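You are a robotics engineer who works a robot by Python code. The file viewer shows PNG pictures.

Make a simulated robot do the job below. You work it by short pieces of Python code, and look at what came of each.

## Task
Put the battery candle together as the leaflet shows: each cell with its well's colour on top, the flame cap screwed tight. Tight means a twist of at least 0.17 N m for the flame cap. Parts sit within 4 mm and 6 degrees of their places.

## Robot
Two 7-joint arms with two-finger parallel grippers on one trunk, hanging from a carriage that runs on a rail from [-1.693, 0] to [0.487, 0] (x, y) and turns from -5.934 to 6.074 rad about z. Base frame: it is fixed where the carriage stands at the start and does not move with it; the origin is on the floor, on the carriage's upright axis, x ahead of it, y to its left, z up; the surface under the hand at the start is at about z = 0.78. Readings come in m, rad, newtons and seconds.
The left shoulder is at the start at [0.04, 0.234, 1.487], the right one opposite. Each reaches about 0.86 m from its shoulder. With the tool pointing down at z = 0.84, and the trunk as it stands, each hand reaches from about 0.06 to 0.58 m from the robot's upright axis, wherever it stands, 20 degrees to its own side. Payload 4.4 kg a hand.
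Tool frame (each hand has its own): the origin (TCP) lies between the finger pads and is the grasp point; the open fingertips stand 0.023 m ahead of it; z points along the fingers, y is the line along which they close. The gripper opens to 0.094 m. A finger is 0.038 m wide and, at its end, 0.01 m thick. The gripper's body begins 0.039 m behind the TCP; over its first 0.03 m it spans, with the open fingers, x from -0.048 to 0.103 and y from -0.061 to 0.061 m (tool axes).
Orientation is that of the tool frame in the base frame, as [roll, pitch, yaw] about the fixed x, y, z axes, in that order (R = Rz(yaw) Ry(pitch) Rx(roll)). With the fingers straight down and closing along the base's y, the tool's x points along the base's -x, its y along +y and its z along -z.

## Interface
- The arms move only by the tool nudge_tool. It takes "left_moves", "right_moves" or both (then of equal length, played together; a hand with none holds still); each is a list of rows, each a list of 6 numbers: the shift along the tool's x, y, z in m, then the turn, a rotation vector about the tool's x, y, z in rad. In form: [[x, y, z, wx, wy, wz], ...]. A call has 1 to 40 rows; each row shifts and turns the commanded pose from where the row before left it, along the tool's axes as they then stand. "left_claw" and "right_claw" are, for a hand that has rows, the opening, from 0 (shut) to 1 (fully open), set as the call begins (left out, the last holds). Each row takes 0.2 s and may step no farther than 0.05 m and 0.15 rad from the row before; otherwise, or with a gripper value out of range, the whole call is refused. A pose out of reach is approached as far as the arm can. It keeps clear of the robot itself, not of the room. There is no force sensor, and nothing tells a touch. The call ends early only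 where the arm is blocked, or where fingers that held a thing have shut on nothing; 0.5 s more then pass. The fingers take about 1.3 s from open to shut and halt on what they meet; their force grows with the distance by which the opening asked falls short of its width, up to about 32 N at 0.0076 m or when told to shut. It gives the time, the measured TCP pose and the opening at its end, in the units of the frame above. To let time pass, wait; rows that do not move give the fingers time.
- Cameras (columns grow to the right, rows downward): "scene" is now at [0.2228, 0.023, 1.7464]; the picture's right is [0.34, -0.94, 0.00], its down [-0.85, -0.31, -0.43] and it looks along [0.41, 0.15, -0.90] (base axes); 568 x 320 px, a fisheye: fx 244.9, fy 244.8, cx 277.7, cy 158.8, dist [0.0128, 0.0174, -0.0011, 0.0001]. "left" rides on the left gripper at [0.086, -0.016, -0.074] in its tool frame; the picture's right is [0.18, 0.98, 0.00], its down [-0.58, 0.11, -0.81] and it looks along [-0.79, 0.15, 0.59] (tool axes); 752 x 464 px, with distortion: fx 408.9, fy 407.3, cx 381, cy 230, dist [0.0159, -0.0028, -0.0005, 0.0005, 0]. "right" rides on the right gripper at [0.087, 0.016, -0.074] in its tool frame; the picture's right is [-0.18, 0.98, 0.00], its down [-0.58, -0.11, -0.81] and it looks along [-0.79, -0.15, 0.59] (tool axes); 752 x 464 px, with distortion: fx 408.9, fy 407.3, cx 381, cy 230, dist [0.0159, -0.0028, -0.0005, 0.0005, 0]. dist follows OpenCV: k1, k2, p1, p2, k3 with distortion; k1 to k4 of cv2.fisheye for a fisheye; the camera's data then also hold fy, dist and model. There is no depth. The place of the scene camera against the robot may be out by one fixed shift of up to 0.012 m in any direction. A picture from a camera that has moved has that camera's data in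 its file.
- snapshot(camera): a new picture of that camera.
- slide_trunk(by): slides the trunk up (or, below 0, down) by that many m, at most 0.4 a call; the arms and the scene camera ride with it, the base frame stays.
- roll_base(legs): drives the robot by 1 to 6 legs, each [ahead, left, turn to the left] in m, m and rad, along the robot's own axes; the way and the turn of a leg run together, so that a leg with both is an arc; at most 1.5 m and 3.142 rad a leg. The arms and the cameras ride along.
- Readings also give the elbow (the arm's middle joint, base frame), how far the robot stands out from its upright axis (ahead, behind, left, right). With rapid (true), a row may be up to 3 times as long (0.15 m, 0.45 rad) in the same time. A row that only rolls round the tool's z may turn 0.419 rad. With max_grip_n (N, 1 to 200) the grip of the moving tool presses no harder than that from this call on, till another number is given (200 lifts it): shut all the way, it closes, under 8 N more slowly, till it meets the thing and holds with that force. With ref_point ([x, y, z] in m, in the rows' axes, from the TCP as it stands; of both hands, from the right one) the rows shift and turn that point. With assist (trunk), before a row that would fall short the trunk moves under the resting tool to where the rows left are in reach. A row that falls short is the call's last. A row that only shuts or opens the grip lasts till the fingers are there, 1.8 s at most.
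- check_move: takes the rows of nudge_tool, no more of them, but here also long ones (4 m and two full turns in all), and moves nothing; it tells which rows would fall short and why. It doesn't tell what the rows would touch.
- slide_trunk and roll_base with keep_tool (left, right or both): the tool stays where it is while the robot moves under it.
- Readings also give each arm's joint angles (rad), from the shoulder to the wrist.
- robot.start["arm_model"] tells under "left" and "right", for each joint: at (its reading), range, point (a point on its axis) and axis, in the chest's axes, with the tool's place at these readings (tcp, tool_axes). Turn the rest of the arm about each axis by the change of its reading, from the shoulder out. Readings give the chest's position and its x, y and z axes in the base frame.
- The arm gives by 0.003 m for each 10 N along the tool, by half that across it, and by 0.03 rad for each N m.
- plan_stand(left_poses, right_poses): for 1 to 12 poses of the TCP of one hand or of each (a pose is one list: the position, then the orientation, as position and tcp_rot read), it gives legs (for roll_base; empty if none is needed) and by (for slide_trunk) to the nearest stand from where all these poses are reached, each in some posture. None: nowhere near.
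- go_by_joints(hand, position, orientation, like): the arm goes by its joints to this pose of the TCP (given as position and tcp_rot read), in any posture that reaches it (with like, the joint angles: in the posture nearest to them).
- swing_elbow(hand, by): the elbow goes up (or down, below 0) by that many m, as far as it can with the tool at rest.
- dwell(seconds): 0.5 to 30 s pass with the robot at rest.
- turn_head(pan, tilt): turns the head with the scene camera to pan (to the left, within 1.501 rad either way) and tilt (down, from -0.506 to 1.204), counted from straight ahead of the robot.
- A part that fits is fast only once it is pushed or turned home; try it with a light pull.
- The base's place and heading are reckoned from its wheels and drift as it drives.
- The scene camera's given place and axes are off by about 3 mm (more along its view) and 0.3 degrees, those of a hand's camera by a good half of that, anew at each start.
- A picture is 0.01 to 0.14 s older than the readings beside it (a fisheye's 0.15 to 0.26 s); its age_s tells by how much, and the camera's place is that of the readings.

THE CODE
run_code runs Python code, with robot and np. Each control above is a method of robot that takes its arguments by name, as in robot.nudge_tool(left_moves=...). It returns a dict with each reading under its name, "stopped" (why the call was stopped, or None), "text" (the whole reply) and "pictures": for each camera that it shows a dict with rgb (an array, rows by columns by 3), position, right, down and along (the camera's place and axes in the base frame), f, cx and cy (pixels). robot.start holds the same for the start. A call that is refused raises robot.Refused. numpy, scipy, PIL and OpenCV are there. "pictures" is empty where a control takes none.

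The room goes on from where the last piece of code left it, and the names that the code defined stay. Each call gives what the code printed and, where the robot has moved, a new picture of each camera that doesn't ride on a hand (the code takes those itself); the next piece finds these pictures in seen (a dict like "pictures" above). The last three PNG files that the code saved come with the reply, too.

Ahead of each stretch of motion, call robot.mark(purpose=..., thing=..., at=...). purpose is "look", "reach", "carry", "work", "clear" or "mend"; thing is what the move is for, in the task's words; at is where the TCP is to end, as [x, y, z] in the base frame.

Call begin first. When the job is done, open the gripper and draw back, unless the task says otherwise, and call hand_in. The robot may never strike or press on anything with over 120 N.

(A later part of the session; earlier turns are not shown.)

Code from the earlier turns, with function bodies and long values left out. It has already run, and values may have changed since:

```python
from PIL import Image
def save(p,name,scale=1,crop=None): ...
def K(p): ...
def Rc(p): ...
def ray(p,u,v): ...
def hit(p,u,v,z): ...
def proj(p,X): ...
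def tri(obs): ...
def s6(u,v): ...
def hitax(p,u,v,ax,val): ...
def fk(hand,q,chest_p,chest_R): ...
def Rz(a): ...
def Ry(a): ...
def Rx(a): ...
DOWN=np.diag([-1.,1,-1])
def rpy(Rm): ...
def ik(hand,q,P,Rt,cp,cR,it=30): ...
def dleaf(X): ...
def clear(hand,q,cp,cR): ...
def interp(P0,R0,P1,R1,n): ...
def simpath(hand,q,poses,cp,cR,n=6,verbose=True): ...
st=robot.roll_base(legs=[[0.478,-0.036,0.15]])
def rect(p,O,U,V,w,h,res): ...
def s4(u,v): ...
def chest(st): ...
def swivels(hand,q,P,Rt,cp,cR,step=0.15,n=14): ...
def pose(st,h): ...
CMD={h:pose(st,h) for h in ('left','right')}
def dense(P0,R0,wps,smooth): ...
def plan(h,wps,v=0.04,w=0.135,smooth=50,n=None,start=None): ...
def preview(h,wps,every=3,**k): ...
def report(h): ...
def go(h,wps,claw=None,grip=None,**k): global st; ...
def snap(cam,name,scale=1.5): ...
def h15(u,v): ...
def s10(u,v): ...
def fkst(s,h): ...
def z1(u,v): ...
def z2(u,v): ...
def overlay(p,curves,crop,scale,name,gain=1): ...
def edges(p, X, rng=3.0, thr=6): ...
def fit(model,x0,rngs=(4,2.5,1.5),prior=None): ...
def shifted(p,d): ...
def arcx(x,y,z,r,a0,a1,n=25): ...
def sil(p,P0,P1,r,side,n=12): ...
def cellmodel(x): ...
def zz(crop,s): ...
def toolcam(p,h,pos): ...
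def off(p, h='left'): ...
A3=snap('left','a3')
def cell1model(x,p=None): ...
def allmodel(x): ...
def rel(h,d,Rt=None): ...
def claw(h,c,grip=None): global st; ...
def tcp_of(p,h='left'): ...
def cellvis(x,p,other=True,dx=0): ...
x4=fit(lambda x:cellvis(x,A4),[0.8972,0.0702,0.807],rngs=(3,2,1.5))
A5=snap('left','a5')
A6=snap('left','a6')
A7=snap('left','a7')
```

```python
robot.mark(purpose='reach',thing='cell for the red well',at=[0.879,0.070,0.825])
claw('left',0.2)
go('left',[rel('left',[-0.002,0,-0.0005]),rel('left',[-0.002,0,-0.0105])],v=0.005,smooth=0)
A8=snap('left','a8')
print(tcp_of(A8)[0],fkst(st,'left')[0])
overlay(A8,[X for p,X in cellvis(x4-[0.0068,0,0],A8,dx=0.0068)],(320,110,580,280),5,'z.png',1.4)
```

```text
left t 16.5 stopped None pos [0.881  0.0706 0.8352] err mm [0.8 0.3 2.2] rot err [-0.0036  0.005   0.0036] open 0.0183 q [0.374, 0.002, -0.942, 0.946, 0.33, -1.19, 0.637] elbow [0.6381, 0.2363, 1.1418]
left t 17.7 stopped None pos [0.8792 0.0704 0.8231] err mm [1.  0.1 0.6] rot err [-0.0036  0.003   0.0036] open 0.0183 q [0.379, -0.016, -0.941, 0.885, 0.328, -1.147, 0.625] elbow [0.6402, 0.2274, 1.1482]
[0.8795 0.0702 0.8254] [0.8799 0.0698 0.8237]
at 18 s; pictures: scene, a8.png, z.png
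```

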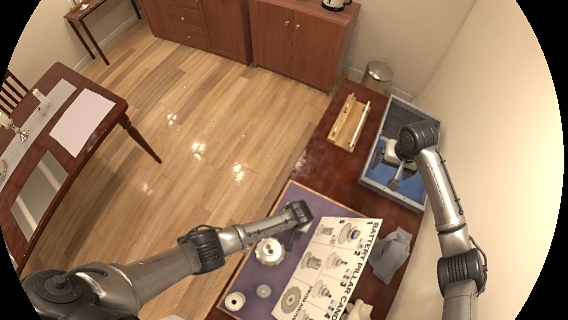

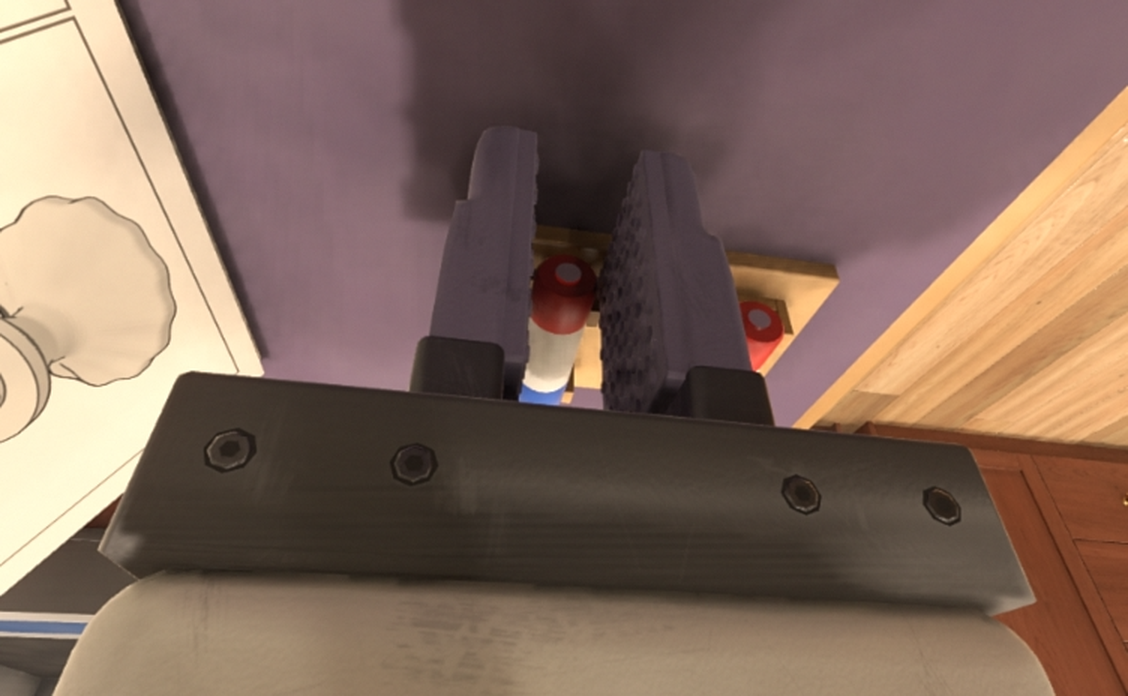

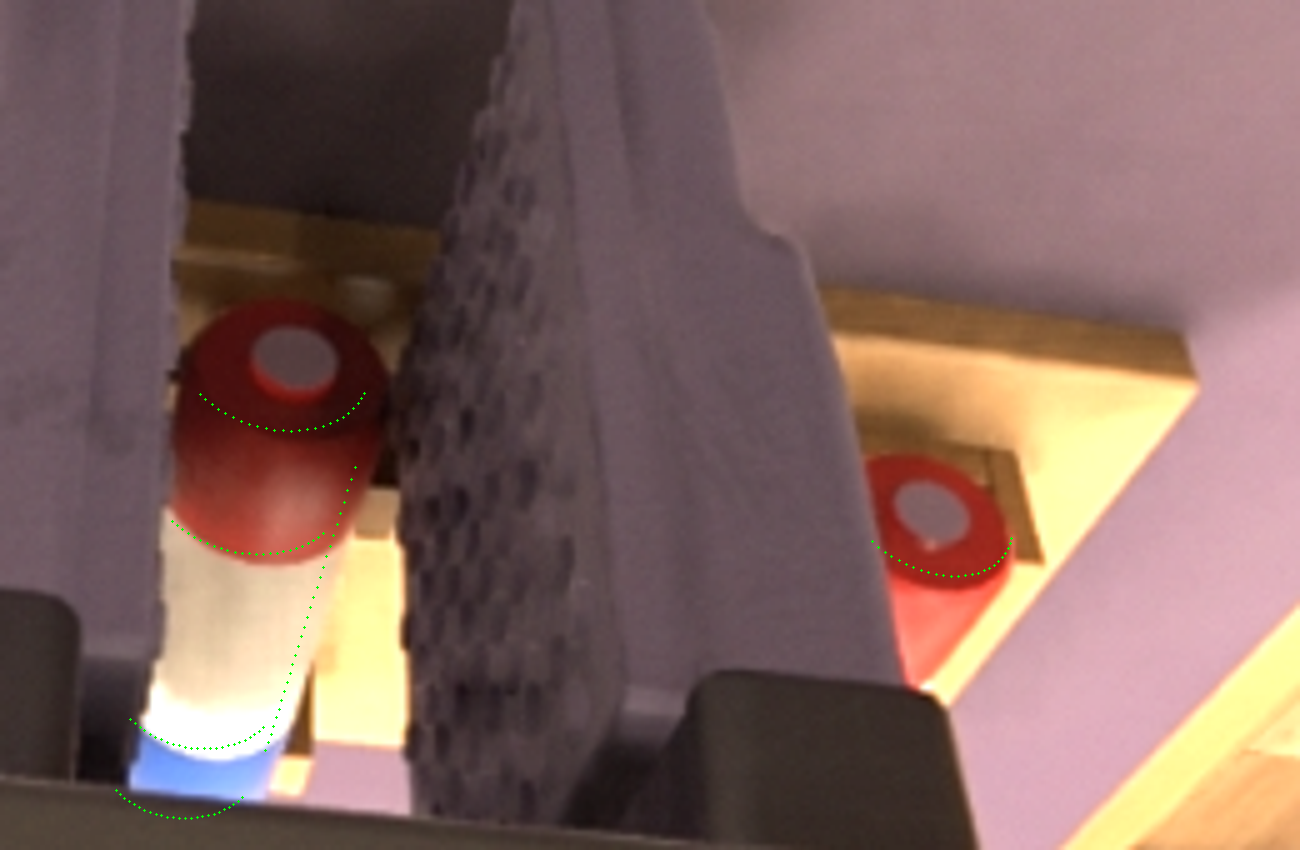

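```python
claw('left',0,grip=18)
robot.mark(purpose='carry',thing='cell for the red well',at=[0.755,0.135,0.94])
go('left',[rel('left',[-0.001,0,0.003]),rel('left',[-0.001,0,0.03])],v=0.012,smooth=0)
A9=snap('left','a9')
overlay(A9,[],(320,110,580,280),5,'z.png',1.4)
```

```text
left t 18.7 stopped None pos [0.8792 0.0702 0.8232] err mm [ 1.  -0.1  0.7] rot err [-0.0036  0.003   0.0036] open 0.013 q [0.379, -0.016, -0.941, 0.885, 0.328, -1.147, 0.625] elbow [0.6402, 0.2274, 1.1482]
left t 20.0 stopped stopped in row 4 (left hand): the held thing left the tool; the commanded pose is now the measured one pos [0.878  0.0709 0.8563] err mm [0.8 0.6 3.8] rot err [-0.0036  0.003   0.0036] open 0.0081 q [0.356, 0.033, -0.935, 1.063, 0.321, -1.269, 0.656] elbow [0.6335, 0.2486, 1.1414]
time: 20.0
left_position: [0.878, 0.0709, 0.8563]
left_tcp_rot: [-3.138, -0.003, -3.138]
left_opening: 0.0081
left_joint angles: [0.356, 0.033, -0.935, 1.063, 0.321, -1.269, 0.656]
left_elbow: [0.6335, 0.2486, 1.1414]
right_position: [1.0908, -0.1092, 1.137]
right_tcp_rot: [-3.14, 0.001, -2.994]
right_opening: 0.094
right_joint angles: [0.846, 0.443, -0.867, 1.375, 0.867, -1.717, 0.642]
right_elbow: [0.8461, -0.3246, 1.2745]
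left joints allow a turn about the tool's z of: [4.189, -1.745]
trunk travel left (down, up): [-0.704, 0.066]
robot x, y, heading: [0.48, 0.002, 0.146]
stands out: [0.643, 0.094, 0.307, 0.458]
chest position: [0.4796, -0.0005, 1.4869]
chest axes: [[0.9894, 0.1453, 0.0], [-0.1453, 0.9894, 0.0], [0.0, 0.0, 1.0]]
head pan, tilt: [0.351, 1.121]
stopped in row 4 (left hand): the held thing left the tool; the commanded pose is now the measured one
at 20 s; pictures: scene, a9.png, z.png
```

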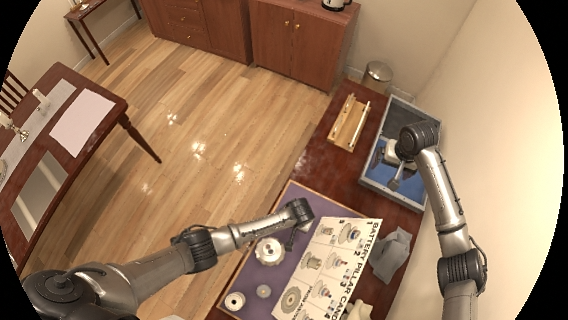

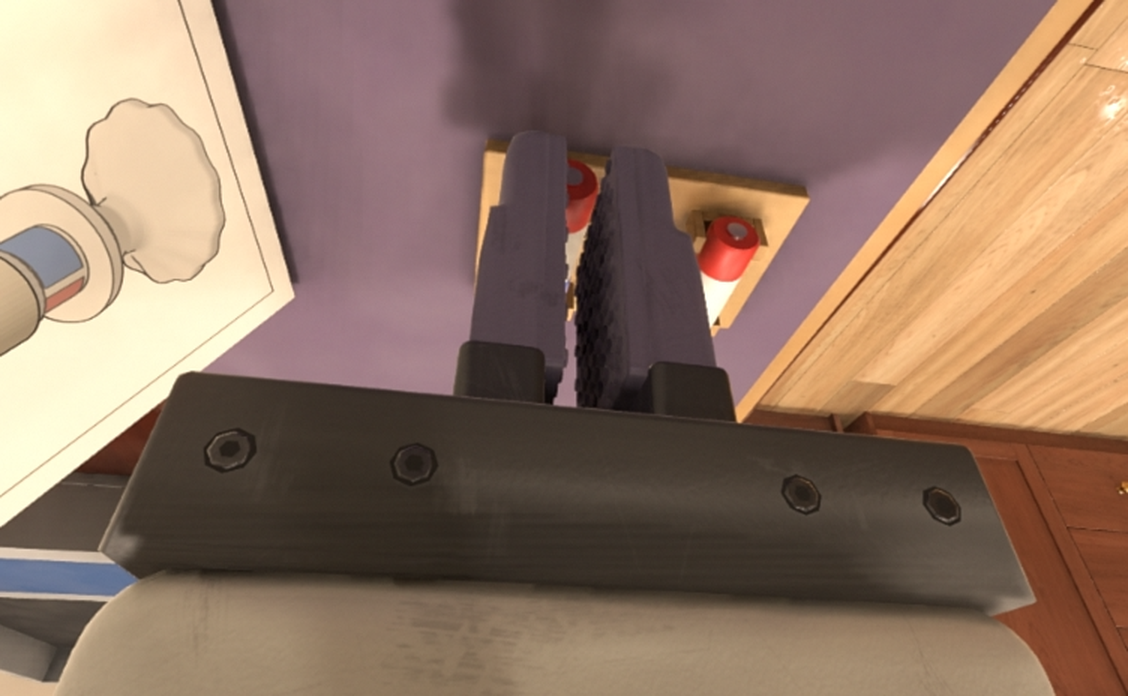

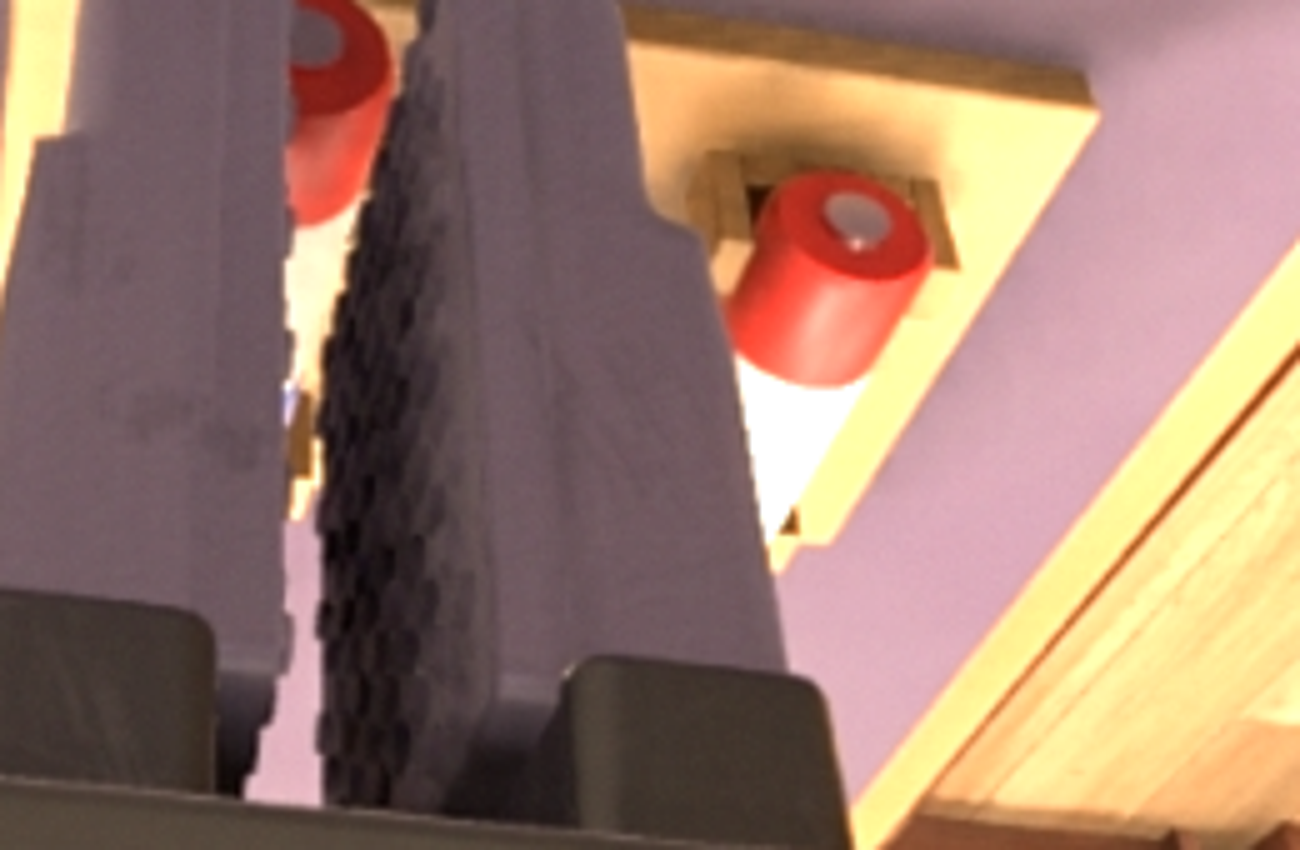

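```python
CMD['left']=pose(st,'left')
r=robot.snapshot(camera='left'); print(r['text'][:300])
A10=snap('left','a10')
overlay(A10,[X for p,X in cell1model([0.8903,0.071,0.8077,0.0003],A10)],(300,70,560,240),5,'z.png',1.2)
S2=robot.snapshot(camera='scene')['pictures']['scene']; save(S2,'s.png',10,(245,180,335,280))
```

```text
taken
at 20 s; pictures: a10.png, z.png, s.png
```

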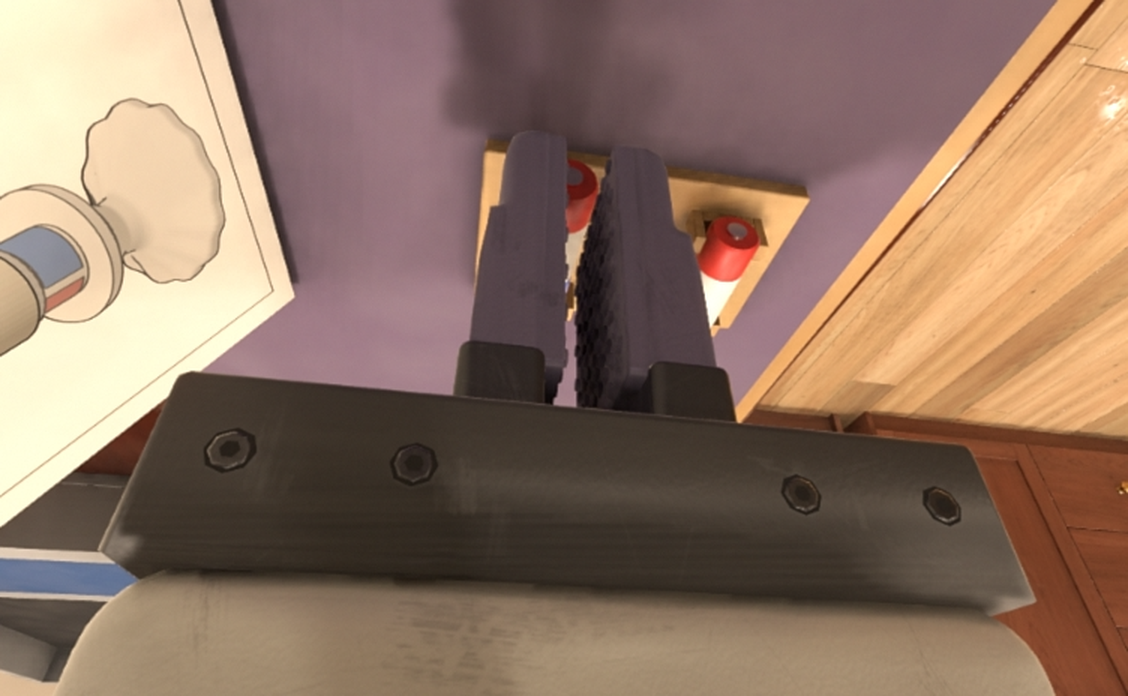

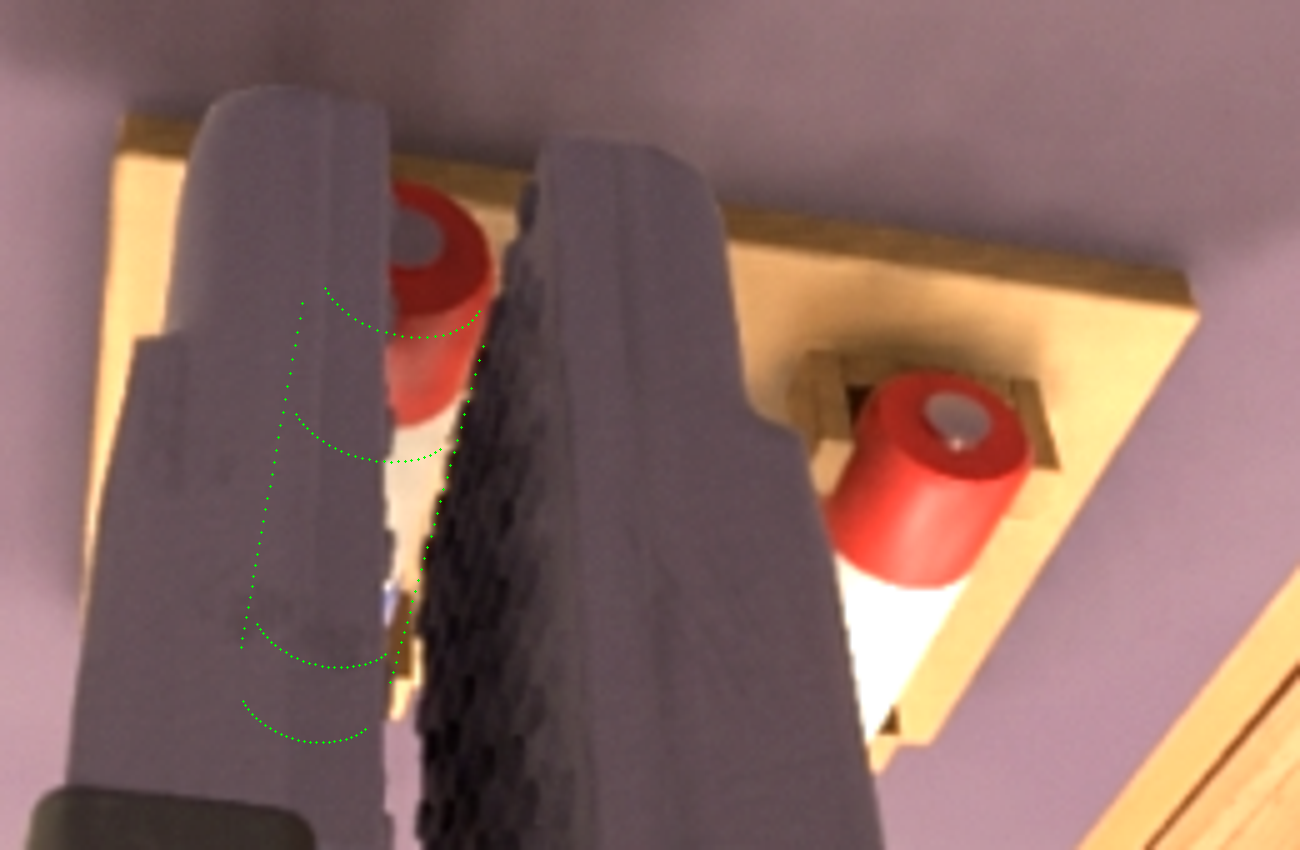

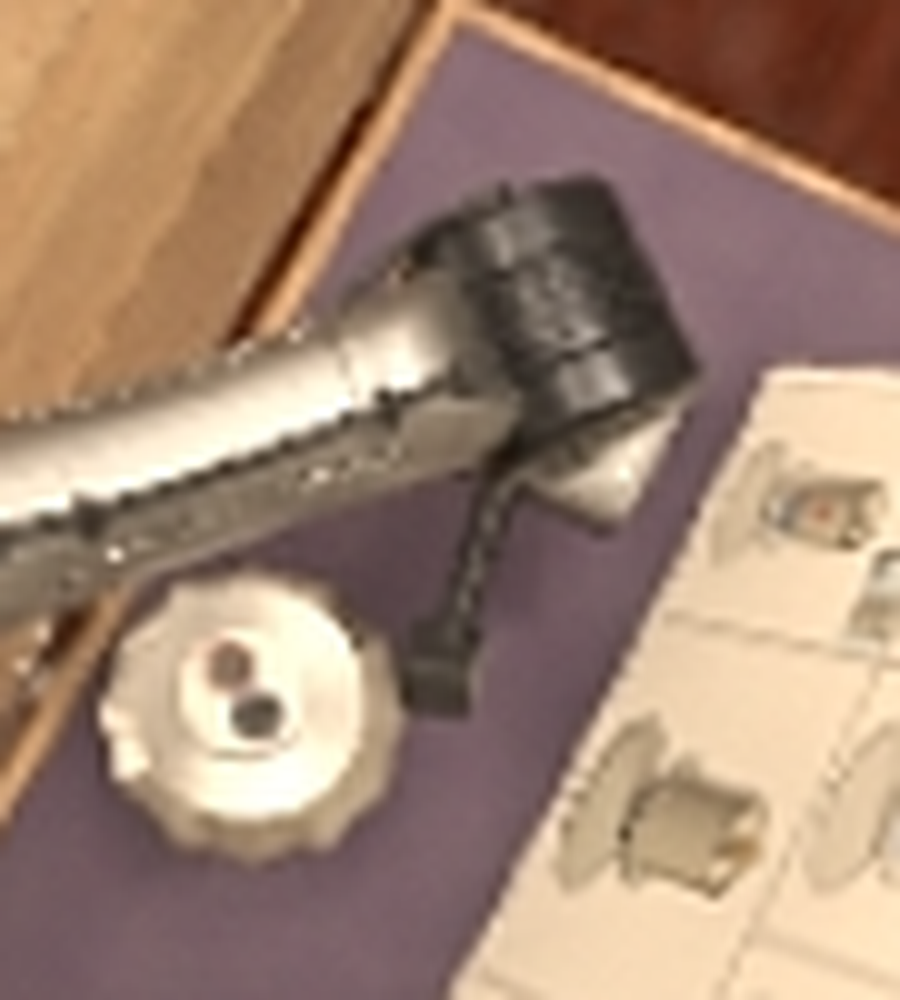

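```python
def nearmodel(x,p):
    x0,y0,z=x; c=np.degrees(np.arctan2(p['position'][1]-y0,p['position'][2]-z))
    return [(p,arcx(x0,y0,z,0.0063,-100,100,30)),(p,arcx(x0+0.012,y0,z,0.0071,c-45,c+70)),(p,sil(p,[x0+0.003,y0,z],[x0+0.03,y0,z],0.0071,-1,20))]
for p in (A6,A7,A10):
    xn=fit(lambda x:nearmodel([x[0],x[1],0.8085],p),[0.896,0.1175],rngs=(4,2,1.5)); print(xn)
print('board corner',hit(A7,*zz((320,110),5)(1170,264),0.793),hit(A8,*zz((320,110),5)(1200,384),0.793),hit(A10,*zz((300,70),5)(1201,313),0.793),hit(A10,*zz((300,70),5)(114,152),0.793),hit(A6,*zz((320,110),5)(1220,203),0.793),hit(A3,*h15(850,198),0.793))
a=np.asarray(A6['rgb'])[130:275,355:405]; b=np.asarray(A7['rgb'])[130:275,355:405]; c=np.asarray(A8['rgb'])[130:275,355:405]
Image.fromarray(np.hstack([a,b,np.clip(128+3*(a.astype(int)-b),0,255).astype(np.uint8),c])).resize((1400,1015),Image.BICUBIC).save('z.png')
def circ(C,a,r,a0=-180,a1=180,n=40,ref=(0,0,1)):
    a=np.array(a,float)/np.linalg.norm(a); u=np.array(ref,float); u=u-a*(u@a); u/=np.linalg.norm(u); w=np.cross(u,a); t=np.radians(np.linspace(a0,a1,n))
    return np.array(C)+r*(np.outer(np.cos(t),u)+np.outer(np.sin(t),w))
def tilted(x,p):
    C=np.array(x[:3]); a=np.array([np.cos(x[3]),0,-np.sin(x[3])])
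    return [(p,circ(C,a,0.0063,0,180)),(p,circ(C+a*0.012,a,0.0071,5,70)),(p,sil(p,C+a*0.003,C+a*0.034,0.0071,-1,20)),(p,circ(C-a*0.0015,a,0.0027,0,170))]
xt=fit(lambda x:tilted(np.r_[x,0.3],A10),[0.885,0.070,0.812],rngs=(5,3,2,1.5)); print(xt,tcp_of(A10)[0])
overlay(A10,[X for p,X in tilted(np.r_[xt,0.3],A10)],(350,90,430,230),8,'z1.png',1.2)
```

```text
rms 0.271 n 70
[0.8966 0.1175]
rms 0.295 n 55
[0.8958 0.1172]
rms 0.333 n 71
[0.8956 0.1168]
board corner [0.8934 0.1413 0.793 ] [0.8954 0.1428 0.793 ] [0.8929 0.1405 0.793 ] [0.8939 0.0483 0.793 ] [0.8942 0.1416 0.793 ] [0.894  0.1395 0.793 ]
rms 0.604 n 98
[0.8804 0.069  0.8172] [0.8773 0.0689 0.8562]
at 20 s; pictures: z.png, z1.png
```

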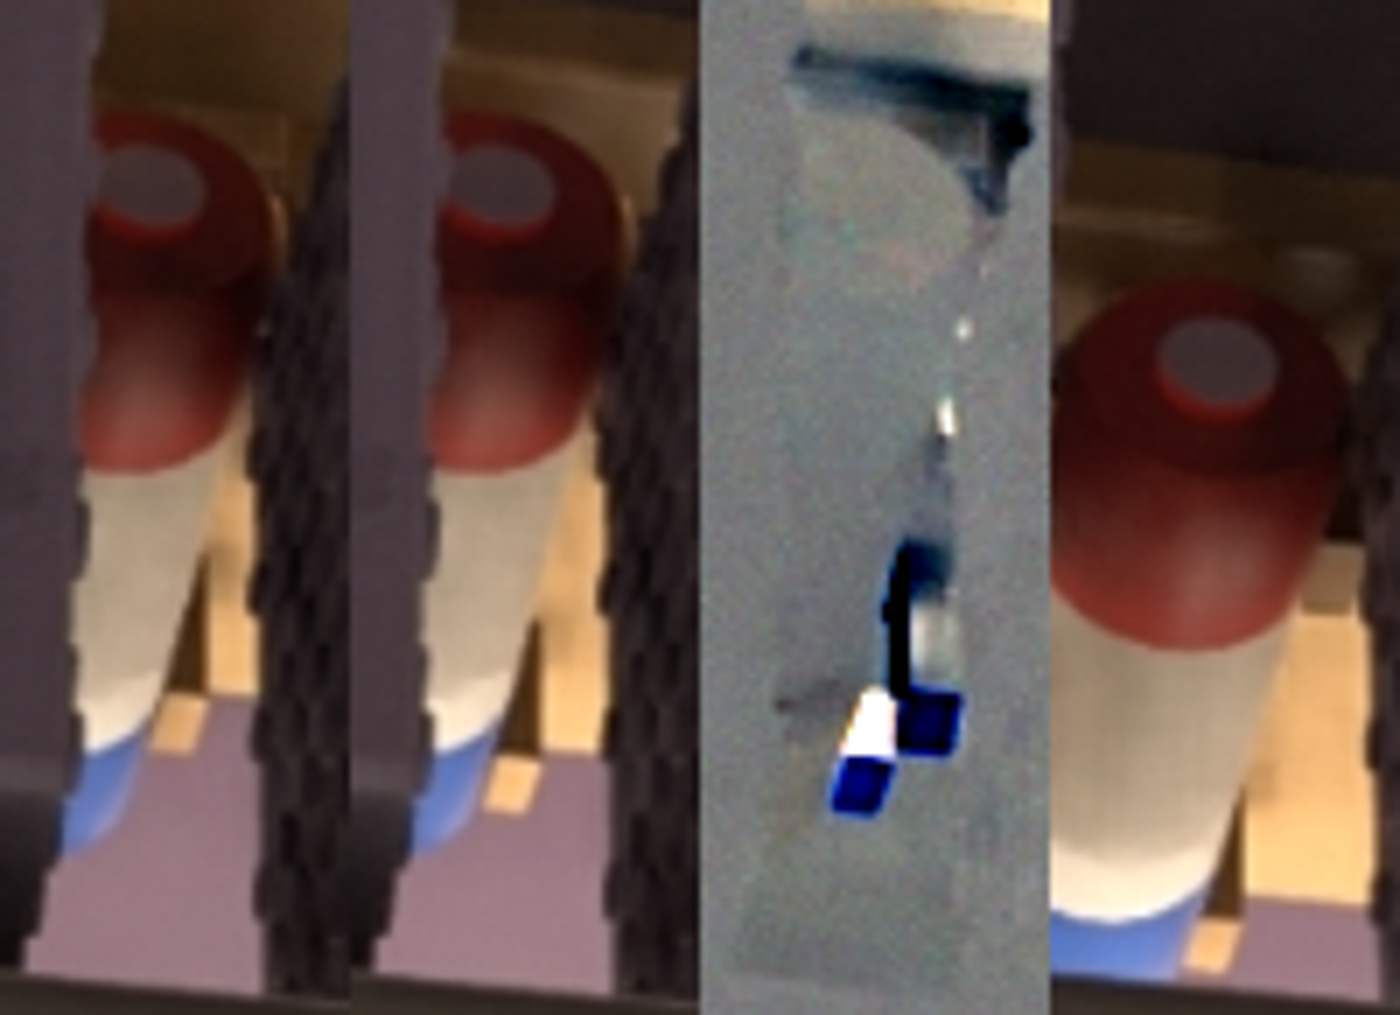

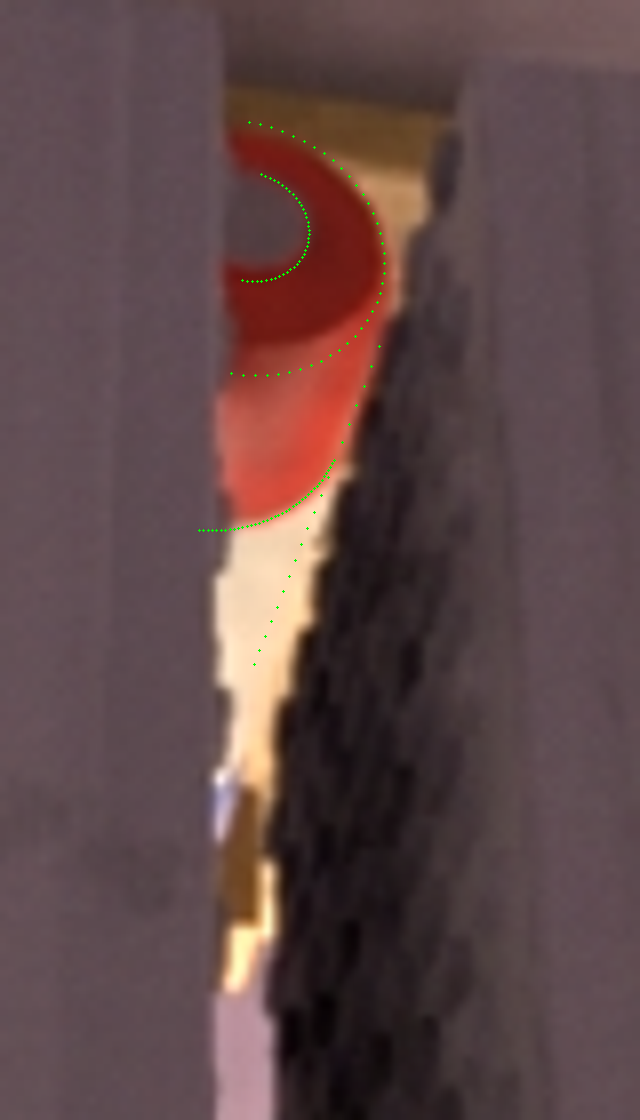

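```python
robot.mark(purpose='mend',thing='cell for the red well',at=[0.886,0.070,0.834])
claw('left',0.27)
A11=snap('left','a11')
def tilted(x,p):
    C=np.array(x[:3]); a=np.array([np.cos(x[3]),x[4],-np.sin(x[3])])
    return [(p,circ(C,a,0.0063,-70,70)),(p,circ(C+a*0.012,a,0.0071,-65,60)),(p,circ(C+a*0.0372,a,0.0071,-65,60)),(p,circ(C+a*0.0481,a,0.0071,-65,60)),(p,sil(p,C+a*0.003,C+a*0.044,0.0071,-1,20)),(p,sil(p,C+a*0.003,C+a*0.044,0.0071,1,20))]
xt=fit(lambda x:tilted(x,A11),[0.8835,0.069,0.8135,0.3,0],rngs=(6,4,3,2,1.5)); print(xt,tcp_of(A11)[0])
overlay(A11,[X for p,X in tilted(xt,A11)],(320,90,440,230),8,'z1.png',1.2)
```

```text
left t 20.9 stopped None pos [0.8781 0.0708 0.8563] err mm [ 0.1 -0.1  0. ] rot err [-0.    -0.    -0.002] open 0.0255 q [0.356, 0.033, -0.935, 1.063, 0.321, -1.269, 0.656] elbow [0.6335, 0.2486, 1.1414]
rms 0.492 n 145
[0.8771 0.0689 0.8191 0.334  0.0342] [0.8774 0.0688 0.8562]
at 21 s; pictures: scene, a11.png, z1.png
```

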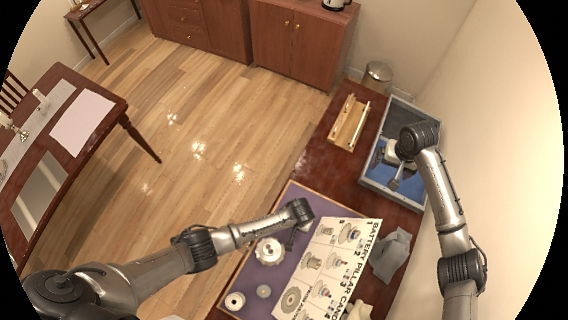

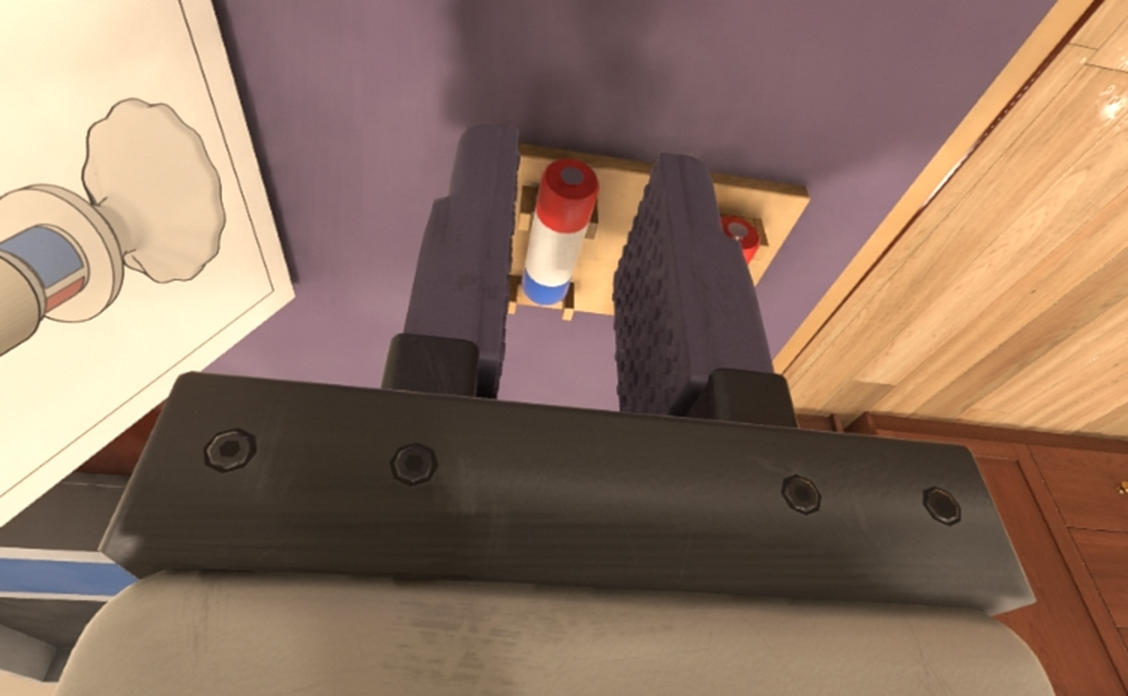

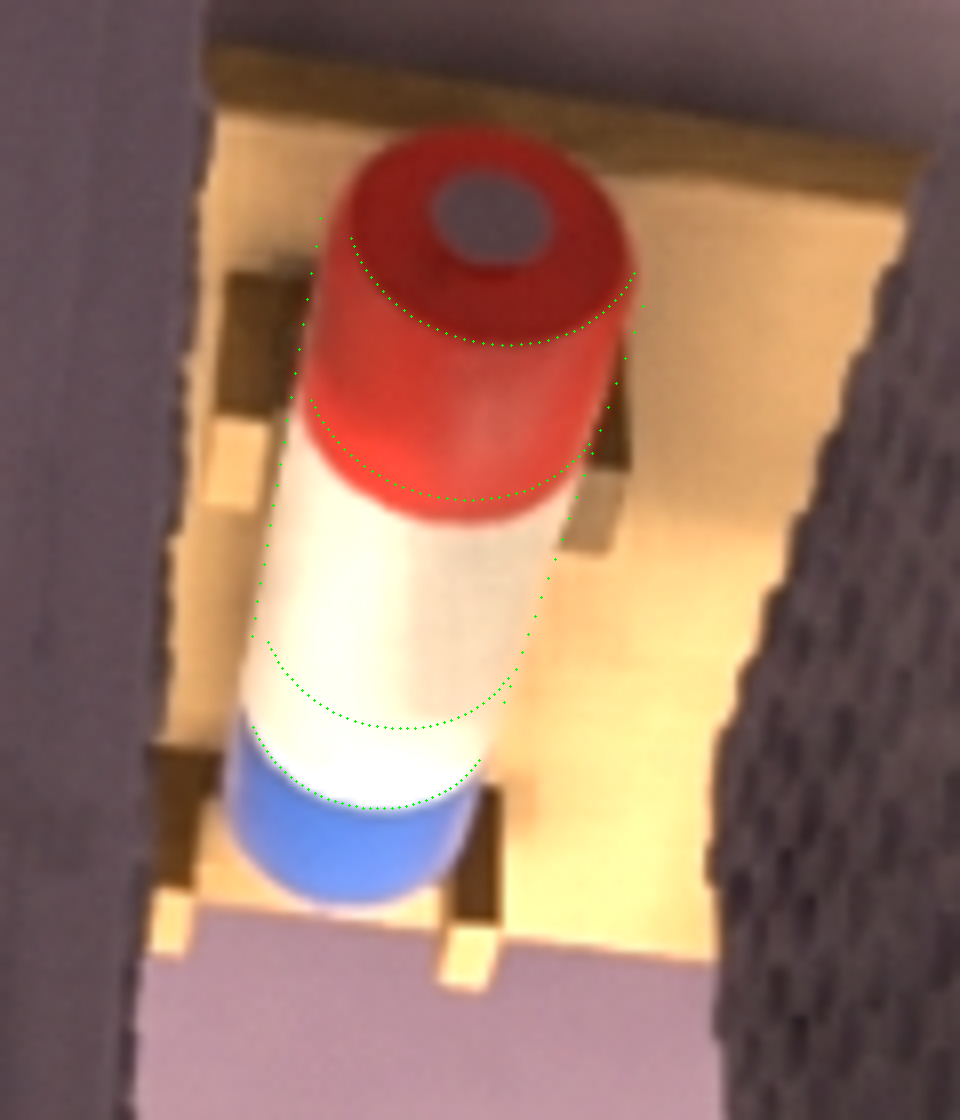

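```python
xt=fit(lambda x:tilted(x,A11),[0.8862,0.069,0.8095,0.09,0],rngs=(4,3,2,1.5)); print(xt,tcp_of(A11)[0])
overlay(A11,[X for p,X in tilted(xt,A11)],(320,90,440,230),8,'z1.png',1.2)
f11=zz((320,90),8)
for z in (0.807,0.809):
    print([hit(A11,*f11(*uv),z) for uv in [(212,415),(203,504),(632,471),(609,556),(502,927),(486,995),(147,953)]])
print(hitax(A11,*f11(226,268),0,0.8995),hitax(A11,*f11(503,787),0,0.936),hitax(A11,*f11(437,930),0,0.942))
x8=fit(lambda x:[m for i,m in enumerate(tilted(x,A8)) if i not in (3,5)]+[(A8,sil(A8,[x[0]+0.002,x[1],x[2]],[x[0]+0.008,x[1],x[2]],0.0071,1))],[0.8903,0.071,0.8085,0,0],rngs=(3,2,1.5)); print(x8,tcp_of(A8)[0])
```

```text
rms 0.224 n 189
[0.8831 0.0697 0.8127 0.1718 0.0114] [0.8774 0.0688 0.8562]
[array([0.9011, 0.0592, 0.807 ]), array([0.907 , 0.0594, 0.807 ]), array([0.9008, 0.0803, 0.807 ]), array([0.9067, 0.0804, 0.807 ]), array([0.937 , 0.0806, 0.807 ]), array([0.9435, 0.0808, 0.807 ]), array([0.9434, 0.0603, 0.807 ])]
[array([0.8993, 0.0591, 0.809 ]), array([0.9051, 0.0593, 0.809 ]), array([0.899 , 0.0798, 0.809 ]), array([0.9048, 0.0799, 0.809 ]), array([0.9347, 0.0801, 0.809 ]), array([0.9411, 0.0804, 0.809 ]), array([0.9409, 0.0602, 0.809 ])]
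[0.8995 0.0592 0.7978] [0.936  0.0804 0.7968] [0.942  0.0775 0.8036]
rms 0.243 n 129
[ 0.8915  0.0715  0.8074 -0.0051  0.0063] [0.8795 0.0702 0.8254]
at 21 s; pictures: z1.png
```

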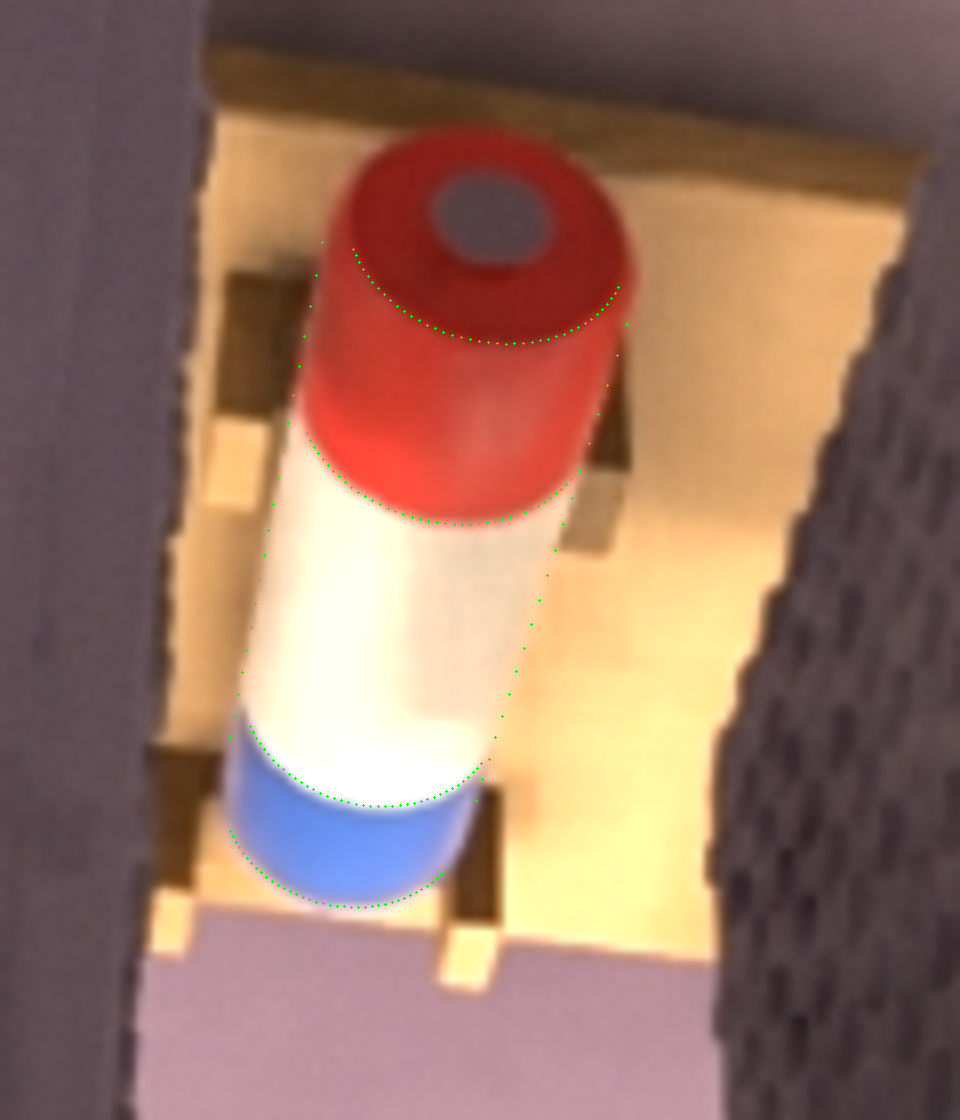

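```python
robot.mark(purpose='mend',thing='cell for the red well',at=[0.879,0.071,0.827])
go('left',[rel('left',[0.001,0.001,-0.030],DOWN)],v=0.012)
A12=snap('left','a12')
x12=fit(lambda x:[m for i,m in enumerate(tilted(x,A12)) if i!=3],xt,rngs=(6,4,2,1.5)); print(x12,tcp_of(A12)[0])
overlay(A12,[X for p,X in tilted(x12,A12)],(320,130,440,275),8,'z1.png',1.4)
```

```text
left t 22.0 stopped None pos [0.8781 0.0709 0.8252] err mm [-0.9 -1.  -1.1] rot err [-0.0036  0.003   0.0016] open 0.0255 q [0.374, -0.014, -0.934, 0.897, 0.321, -1.155, 0.621] elbow [0.6399, 0.2327, 1.146]
rms 0.278 n 131
[0.886  0.0696 0.8104 0.159  0.0064] [0.8795 0.0691 0.8262]
at 22 s; pictures: scene, a12.png, z1.png
```

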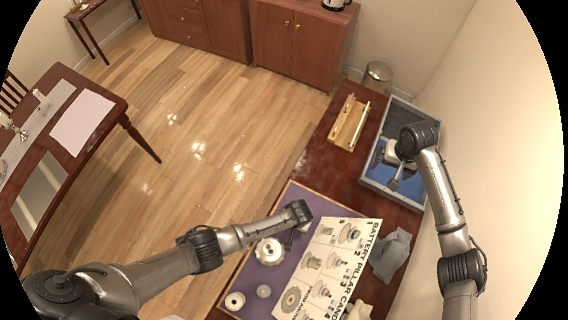

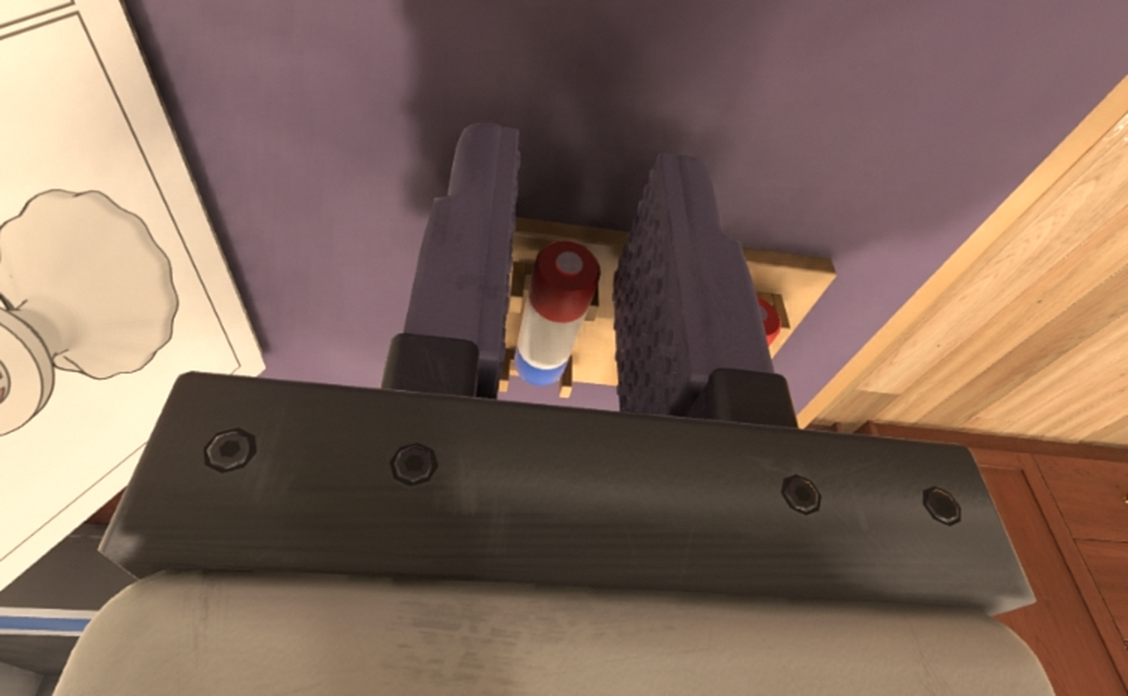

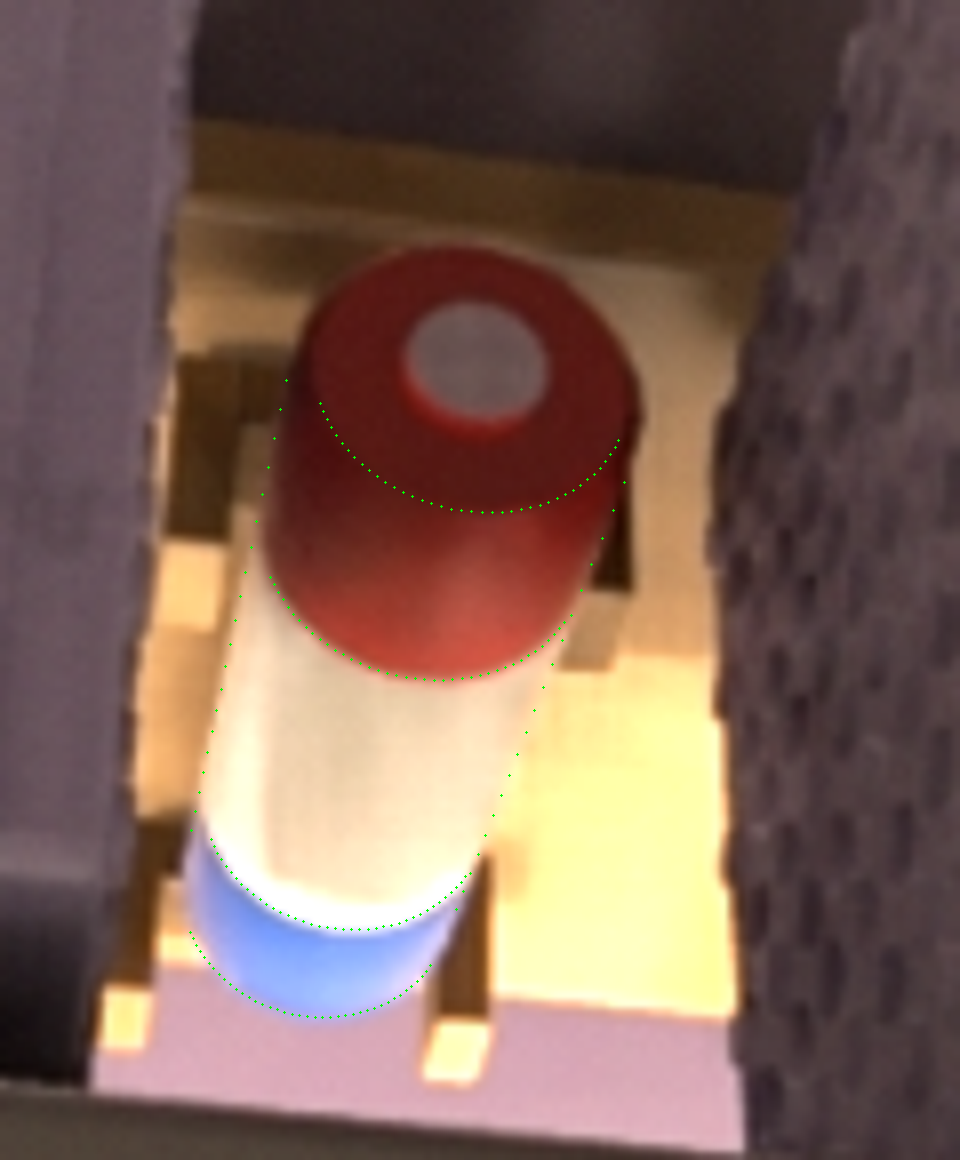

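```python
claw('left',0,grip=25)
A13=snap('left','a13')
robot.mark(purpose='carry',thing='cell for the red well',at=[0.755,0.135,0.94])
if 0.011<st['left_opening']<0.015:
    go('left',[rel('left',[0,0,0.012])],v=0.006)
A14=snap('left','a14')
def diff(ps,box=(350,130,410,275),s=7,name='z.png'):
    ims=[np.asarray(p['rgb'])[box[1]:box[3],box[0]:box[2]] for p in ps]
    ims.append(np.clip(128+3*(ims[0].astype(int)-ims[-1]),0,255).astype(np.uint8)); a=np.hstack(ims)
    Image.fromarray(a).resize((a.shape[1]*s,a.shape[0]*s),Image.BICUBIC).save(name)
diff([A13,A14])
```

```text
left t 23.2 stopped None pos [0.8788 0.0714 0.825 ] err mm [-0.2 -0.5 -1.3] rot err [-0.0026 -0.005  -0.0016] open 0.013 q [0.374, -0.014, -0.934, 0.895, 0.318, -1.15, 0.623] elbow [0.6399, 0.2327, 1.146]
left t 24.4 stopped None pos [0.8786 0.0709 0.8359] err mm [-0.4 -1.  -2.4] rot err [-0.0026 -0.003  -0.0016] open 0.013 q [0.363, 0.007, -0.932, 0.963, 0.316, -1.197, 0.634] elbow [0.6369, 0.2386, 1.1436]
at 24 s; pictures: scene, a13.png, a14.png, z.png
```

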